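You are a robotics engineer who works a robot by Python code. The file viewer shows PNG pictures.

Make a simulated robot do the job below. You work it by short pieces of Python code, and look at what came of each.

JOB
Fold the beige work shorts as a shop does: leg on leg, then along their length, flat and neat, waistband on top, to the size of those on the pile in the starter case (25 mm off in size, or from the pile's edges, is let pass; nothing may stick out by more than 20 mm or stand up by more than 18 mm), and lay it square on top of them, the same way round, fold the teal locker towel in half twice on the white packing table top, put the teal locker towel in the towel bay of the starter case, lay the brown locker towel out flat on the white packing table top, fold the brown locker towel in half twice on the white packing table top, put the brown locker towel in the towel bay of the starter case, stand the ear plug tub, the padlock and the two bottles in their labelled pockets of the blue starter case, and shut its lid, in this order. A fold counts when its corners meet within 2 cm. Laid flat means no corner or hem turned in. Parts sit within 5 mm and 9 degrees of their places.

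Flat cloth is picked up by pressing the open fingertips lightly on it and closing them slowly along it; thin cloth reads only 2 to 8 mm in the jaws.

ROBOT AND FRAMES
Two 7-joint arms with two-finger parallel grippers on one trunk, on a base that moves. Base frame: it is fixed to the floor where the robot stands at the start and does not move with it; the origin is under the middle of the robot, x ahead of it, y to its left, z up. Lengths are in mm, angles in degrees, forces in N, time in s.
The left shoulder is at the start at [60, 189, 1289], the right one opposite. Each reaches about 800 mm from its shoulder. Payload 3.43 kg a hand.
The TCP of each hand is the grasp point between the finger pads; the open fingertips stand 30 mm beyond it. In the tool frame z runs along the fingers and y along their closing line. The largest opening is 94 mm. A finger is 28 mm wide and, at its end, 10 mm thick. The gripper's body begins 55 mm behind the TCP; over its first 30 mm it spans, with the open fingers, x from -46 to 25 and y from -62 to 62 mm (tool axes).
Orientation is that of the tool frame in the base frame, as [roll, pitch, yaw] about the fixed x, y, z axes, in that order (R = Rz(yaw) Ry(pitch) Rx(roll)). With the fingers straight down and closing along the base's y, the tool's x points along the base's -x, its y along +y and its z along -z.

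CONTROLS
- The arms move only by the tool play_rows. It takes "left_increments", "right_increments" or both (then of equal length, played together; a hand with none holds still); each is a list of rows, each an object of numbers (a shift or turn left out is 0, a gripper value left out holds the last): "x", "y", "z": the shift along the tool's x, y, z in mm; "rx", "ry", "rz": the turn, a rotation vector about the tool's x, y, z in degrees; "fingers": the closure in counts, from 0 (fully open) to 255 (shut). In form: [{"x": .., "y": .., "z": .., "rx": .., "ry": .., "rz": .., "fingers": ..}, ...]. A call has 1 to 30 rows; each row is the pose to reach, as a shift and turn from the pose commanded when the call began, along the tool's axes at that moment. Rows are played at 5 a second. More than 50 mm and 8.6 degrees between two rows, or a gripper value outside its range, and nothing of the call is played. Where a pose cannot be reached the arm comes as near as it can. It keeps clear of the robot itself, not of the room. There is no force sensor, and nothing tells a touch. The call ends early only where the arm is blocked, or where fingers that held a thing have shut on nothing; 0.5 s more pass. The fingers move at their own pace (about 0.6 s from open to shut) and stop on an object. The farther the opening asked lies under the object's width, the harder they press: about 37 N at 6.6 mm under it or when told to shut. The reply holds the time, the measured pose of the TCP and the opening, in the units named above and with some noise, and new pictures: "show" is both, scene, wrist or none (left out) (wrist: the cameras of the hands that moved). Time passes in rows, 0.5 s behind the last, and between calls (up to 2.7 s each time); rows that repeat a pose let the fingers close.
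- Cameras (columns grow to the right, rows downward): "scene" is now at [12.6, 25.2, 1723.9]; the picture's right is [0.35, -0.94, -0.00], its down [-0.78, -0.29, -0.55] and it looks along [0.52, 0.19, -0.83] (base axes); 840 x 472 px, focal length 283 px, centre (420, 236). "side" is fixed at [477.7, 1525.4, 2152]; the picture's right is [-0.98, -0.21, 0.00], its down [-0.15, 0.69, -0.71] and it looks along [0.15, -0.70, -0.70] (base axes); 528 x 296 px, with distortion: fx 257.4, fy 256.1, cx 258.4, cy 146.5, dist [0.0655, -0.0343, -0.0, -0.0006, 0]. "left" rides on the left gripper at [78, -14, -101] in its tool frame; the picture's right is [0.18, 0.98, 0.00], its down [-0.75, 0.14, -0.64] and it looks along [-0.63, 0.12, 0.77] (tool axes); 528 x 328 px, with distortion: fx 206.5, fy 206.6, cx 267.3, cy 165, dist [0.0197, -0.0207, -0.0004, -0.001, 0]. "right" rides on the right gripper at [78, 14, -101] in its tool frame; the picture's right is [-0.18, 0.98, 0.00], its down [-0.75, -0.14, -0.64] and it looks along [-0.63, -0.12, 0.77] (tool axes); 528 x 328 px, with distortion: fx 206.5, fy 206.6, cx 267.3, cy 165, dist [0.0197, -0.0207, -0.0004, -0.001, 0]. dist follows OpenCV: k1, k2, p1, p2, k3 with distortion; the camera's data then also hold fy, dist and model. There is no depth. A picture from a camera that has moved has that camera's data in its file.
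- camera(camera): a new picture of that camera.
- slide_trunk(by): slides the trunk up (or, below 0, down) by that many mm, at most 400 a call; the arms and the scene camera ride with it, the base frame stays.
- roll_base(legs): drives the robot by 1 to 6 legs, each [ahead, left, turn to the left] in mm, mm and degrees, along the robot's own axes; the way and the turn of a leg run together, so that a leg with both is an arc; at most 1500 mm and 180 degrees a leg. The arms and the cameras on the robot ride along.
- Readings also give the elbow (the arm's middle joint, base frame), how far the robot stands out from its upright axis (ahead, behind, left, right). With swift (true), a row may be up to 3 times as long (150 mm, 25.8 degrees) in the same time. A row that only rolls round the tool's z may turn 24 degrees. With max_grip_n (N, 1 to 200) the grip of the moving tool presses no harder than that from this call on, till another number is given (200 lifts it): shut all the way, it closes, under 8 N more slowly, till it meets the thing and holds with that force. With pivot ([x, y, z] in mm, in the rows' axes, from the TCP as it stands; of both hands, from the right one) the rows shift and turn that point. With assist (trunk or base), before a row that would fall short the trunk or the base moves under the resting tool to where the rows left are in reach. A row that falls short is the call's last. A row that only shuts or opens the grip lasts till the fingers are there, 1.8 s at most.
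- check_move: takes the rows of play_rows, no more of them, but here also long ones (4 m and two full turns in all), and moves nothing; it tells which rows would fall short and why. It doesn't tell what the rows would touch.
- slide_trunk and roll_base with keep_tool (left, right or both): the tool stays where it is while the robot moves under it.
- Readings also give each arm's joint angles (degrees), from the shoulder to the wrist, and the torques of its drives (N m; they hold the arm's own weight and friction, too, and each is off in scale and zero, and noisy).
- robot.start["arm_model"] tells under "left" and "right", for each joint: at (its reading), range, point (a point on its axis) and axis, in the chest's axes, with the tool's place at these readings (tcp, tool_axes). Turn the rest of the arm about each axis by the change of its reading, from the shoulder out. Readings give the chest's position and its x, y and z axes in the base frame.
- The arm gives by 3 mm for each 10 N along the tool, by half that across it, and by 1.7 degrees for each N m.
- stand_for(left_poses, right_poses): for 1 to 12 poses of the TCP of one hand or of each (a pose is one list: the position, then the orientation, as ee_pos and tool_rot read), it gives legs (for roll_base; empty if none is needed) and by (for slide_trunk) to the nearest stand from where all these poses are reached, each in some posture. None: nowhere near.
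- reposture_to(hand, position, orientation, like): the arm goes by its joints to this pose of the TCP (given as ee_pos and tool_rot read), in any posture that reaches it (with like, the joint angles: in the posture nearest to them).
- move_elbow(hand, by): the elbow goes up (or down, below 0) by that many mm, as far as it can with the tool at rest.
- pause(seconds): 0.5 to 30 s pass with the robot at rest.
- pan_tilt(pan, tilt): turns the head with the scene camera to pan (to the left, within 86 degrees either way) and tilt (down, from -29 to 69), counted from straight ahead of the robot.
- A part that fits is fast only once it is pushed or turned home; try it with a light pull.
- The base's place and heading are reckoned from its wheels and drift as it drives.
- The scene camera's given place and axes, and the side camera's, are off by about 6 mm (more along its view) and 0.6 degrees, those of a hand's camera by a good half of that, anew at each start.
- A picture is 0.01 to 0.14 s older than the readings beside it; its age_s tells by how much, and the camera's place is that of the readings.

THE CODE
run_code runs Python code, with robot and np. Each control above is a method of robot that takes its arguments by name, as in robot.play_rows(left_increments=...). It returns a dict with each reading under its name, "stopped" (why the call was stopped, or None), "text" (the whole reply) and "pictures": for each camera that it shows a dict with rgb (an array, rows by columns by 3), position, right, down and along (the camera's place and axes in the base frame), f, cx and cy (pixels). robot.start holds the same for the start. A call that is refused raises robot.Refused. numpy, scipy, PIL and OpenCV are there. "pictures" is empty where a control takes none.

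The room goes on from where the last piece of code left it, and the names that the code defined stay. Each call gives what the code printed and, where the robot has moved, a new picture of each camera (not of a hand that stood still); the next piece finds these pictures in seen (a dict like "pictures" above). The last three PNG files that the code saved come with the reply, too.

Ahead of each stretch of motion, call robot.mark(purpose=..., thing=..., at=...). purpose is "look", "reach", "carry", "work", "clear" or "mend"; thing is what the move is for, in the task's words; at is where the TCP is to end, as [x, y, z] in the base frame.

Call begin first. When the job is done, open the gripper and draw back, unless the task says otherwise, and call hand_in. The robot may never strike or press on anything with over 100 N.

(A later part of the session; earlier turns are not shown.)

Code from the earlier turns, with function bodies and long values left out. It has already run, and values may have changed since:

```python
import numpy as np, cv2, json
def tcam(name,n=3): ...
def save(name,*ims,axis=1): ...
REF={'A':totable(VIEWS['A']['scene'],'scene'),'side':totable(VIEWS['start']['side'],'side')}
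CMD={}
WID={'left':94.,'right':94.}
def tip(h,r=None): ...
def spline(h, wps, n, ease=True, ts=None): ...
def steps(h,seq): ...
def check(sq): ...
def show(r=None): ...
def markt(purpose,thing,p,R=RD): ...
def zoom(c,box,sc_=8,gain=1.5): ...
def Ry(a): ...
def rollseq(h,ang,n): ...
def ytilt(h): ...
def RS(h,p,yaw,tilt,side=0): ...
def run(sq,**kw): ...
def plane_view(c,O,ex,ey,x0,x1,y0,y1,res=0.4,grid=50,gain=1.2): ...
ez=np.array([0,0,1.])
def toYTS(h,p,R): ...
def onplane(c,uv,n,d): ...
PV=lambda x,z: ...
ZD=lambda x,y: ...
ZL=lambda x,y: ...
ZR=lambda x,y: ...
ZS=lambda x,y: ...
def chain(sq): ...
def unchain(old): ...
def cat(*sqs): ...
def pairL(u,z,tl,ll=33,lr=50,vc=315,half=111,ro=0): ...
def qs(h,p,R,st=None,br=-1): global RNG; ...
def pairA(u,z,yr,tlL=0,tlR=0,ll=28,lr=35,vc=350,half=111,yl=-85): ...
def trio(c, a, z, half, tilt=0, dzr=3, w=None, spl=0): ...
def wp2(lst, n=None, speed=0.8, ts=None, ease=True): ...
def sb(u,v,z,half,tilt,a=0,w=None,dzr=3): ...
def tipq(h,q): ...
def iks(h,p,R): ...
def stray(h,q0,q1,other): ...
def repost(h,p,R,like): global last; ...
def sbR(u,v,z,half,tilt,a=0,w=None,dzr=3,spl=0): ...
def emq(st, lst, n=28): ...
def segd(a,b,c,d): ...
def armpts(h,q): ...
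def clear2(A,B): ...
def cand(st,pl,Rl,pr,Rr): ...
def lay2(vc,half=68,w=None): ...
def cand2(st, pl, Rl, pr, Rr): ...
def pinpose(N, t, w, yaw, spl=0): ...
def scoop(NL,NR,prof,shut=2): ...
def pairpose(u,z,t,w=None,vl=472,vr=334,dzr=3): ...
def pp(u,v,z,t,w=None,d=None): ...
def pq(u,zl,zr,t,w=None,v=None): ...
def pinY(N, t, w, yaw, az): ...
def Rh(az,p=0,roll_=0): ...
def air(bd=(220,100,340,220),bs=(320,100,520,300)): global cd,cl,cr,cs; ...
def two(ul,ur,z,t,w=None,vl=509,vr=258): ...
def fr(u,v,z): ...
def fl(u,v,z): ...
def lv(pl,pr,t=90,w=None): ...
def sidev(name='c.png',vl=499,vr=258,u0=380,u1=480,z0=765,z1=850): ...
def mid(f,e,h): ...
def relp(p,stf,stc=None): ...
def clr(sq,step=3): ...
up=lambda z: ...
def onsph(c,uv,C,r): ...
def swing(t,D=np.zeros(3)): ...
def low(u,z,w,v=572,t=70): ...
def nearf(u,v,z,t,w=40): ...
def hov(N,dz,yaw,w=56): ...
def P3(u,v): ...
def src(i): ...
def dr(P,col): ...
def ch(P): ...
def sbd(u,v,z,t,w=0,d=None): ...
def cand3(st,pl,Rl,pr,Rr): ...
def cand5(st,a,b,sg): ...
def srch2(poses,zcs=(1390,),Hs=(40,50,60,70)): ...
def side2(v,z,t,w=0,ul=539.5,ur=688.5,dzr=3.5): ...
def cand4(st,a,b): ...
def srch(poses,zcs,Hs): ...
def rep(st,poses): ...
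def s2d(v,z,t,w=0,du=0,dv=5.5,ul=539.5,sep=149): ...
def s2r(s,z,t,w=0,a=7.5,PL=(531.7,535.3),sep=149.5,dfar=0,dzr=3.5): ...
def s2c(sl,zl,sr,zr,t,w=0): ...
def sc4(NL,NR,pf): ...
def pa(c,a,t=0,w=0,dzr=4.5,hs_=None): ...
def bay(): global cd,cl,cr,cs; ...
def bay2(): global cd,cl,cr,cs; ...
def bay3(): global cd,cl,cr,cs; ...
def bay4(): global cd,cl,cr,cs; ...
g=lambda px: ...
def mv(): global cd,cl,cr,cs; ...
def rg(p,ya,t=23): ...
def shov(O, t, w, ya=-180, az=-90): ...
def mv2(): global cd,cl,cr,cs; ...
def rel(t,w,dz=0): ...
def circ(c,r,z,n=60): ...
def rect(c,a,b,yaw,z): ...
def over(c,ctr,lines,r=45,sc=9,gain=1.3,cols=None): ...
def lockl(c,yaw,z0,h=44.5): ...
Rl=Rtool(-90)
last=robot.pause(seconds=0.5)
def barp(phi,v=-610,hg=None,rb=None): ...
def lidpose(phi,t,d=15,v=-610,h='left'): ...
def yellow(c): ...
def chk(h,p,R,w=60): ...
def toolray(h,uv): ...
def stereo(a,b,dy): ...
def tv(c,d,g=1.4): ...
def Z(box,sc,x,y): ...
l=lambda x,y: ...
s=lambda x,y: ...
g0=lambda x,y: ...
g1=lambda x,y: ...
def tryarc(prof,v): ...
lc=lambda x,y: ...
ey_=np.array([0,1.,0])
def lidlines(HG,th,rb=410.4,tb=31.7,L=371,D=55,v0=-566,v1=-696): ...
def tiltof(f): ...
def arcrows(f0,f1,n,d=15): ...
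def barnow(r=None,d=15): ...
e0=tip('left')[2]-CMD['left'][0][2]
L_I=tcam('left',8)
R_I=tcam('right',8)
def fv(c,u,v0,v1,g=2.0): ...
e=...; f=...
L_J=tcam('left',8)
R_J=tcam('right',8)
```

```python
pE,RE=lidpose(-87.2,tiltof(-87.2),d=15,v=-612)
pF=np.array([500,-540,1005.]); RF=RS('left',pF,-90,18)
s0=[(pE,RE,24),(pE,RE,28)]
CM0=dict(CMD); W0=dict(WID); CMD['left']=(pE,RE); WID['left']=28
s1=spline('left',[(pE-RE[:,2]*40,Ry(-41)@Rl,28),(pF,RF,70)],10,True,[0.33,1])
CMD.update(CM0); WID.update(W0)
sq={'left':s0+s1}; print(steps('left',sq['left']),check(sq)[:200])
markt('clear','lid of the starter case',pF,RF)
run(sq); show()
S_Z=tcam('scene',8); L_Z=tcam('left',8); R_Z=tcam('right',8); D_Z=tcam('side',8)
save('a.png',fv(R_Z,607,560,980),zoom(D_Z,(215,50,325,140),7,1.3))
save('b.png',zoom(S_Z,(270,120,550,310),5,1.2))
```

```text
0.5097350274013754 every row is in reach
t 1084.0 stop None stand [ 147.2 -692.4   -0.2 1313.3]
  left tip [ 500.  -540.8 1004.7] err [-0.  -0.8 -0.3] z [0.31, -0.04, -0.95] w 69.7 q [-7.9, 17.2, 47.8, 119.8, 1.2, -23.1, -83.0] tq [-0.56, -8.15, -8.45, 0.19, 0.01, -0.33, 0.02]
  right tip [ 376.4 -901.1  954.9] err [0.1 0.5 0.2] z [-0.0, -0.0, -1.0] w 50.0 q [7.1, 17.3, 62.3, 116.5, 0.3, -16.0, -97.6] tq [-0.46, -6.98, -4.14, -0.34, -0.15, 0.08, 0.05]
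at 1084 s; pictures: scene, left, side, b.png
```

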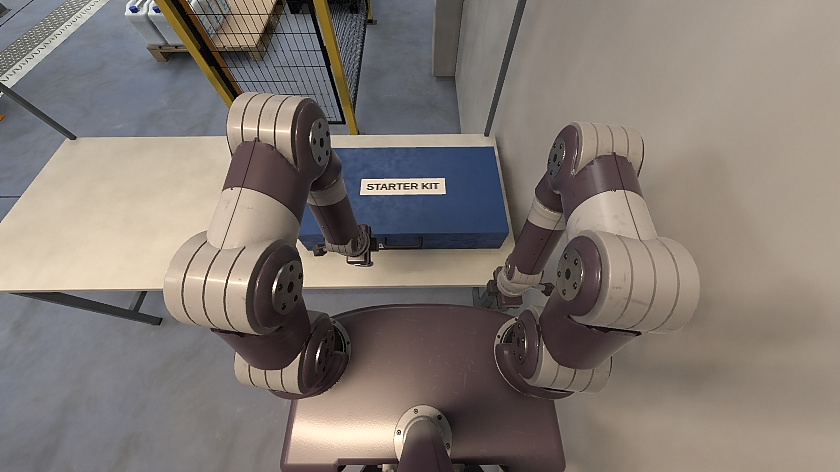

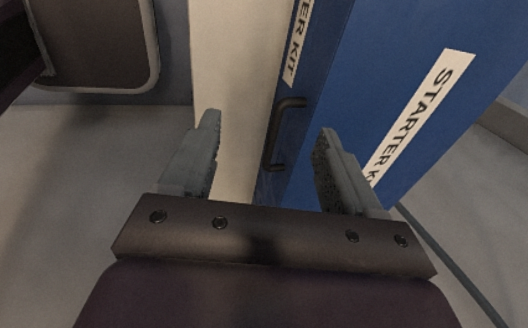

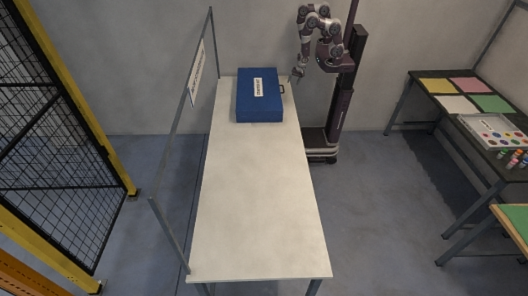

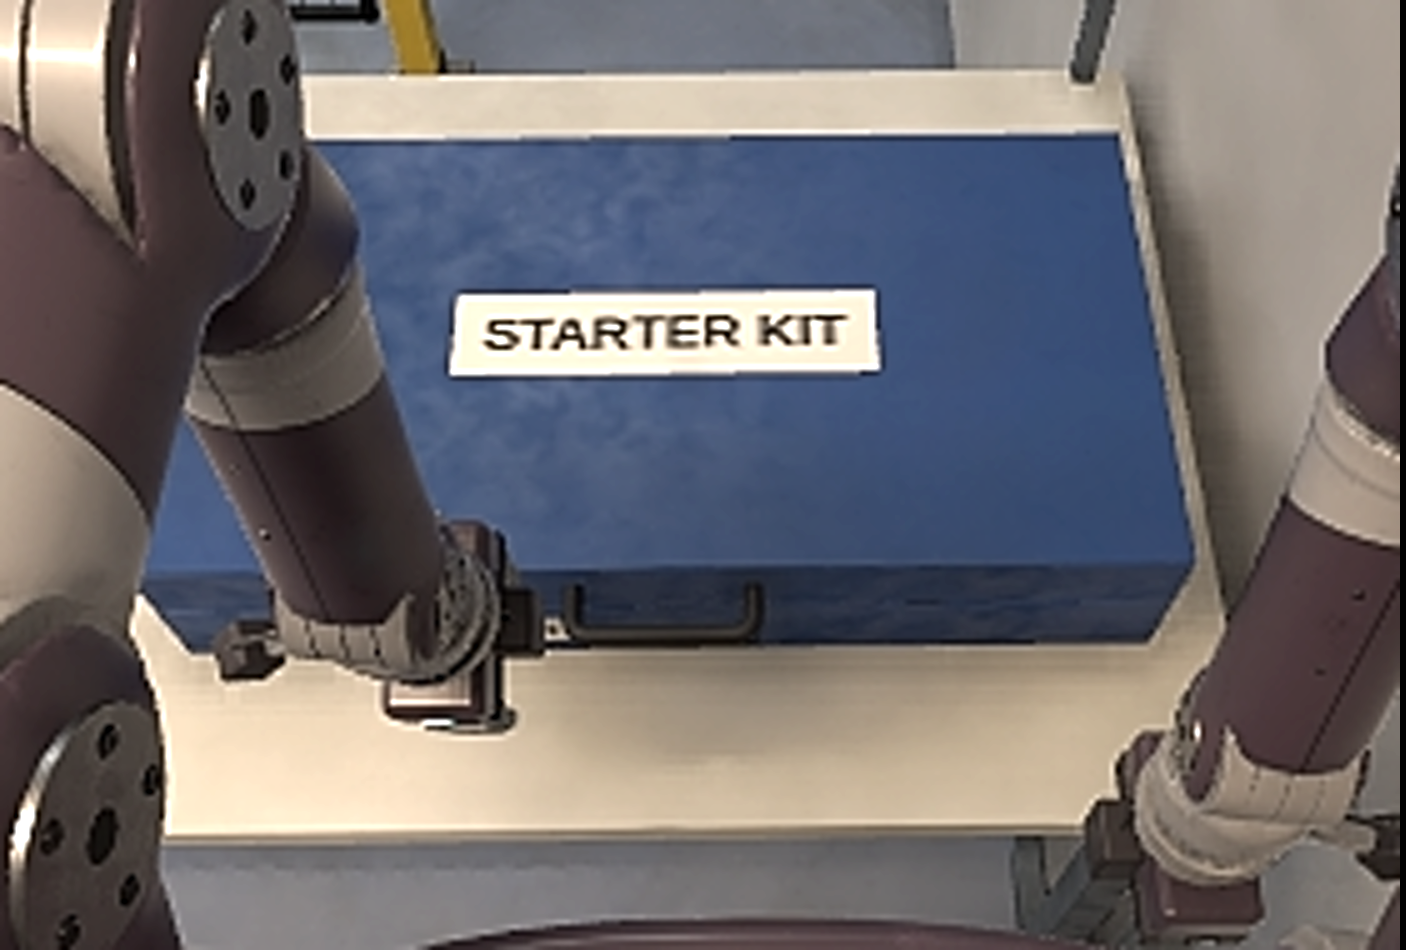

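```python
R_Z=tcam('right',10); D_Z=tcam('side',10)
save('a.png',fv(R_Z,607,720,980))
save('b.png',zoom(REF['side'],(205,30,305,135),8,1.3),zoom(D_Z,(205,30,305,135),8,1.3))
```

```text
at 1084 s; pictures: a.png, b.png
```

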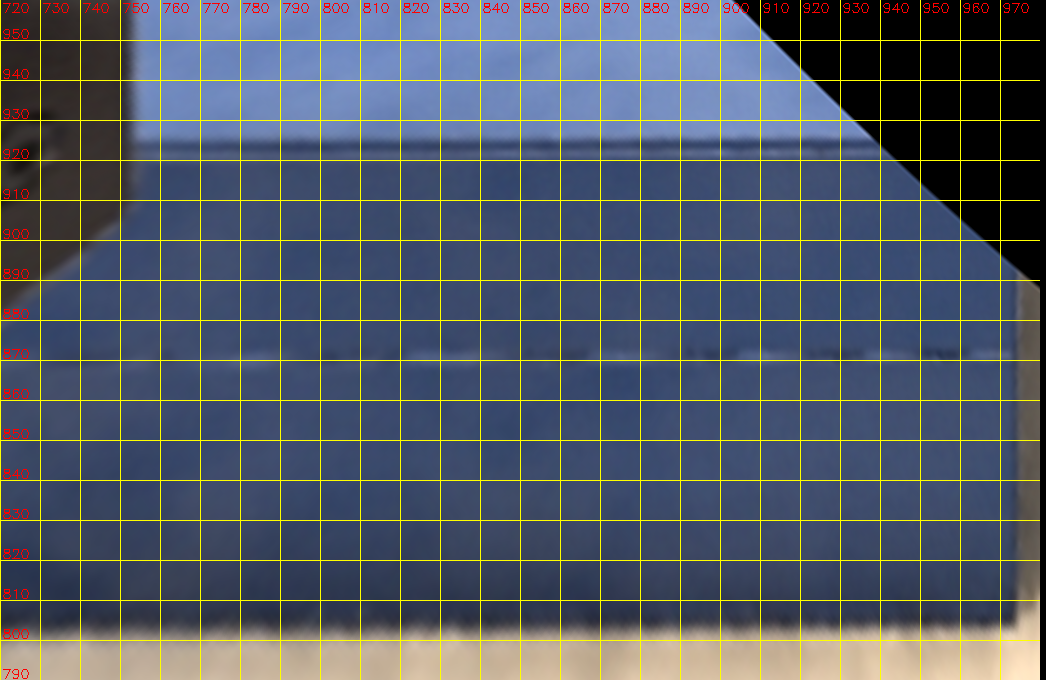

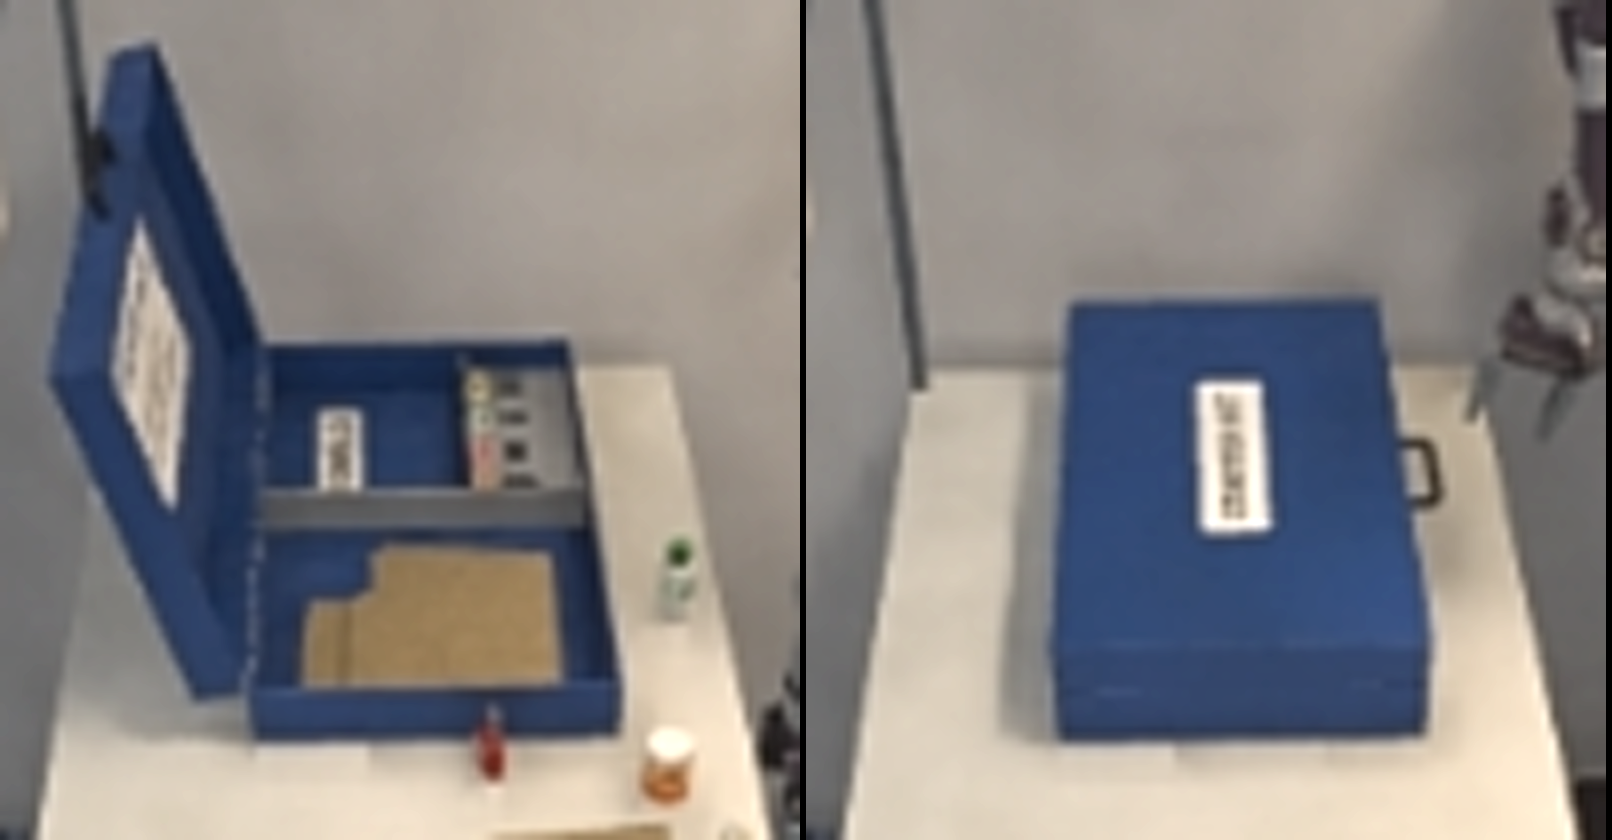

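Request:
hand_in()

```text
Handed in.
```

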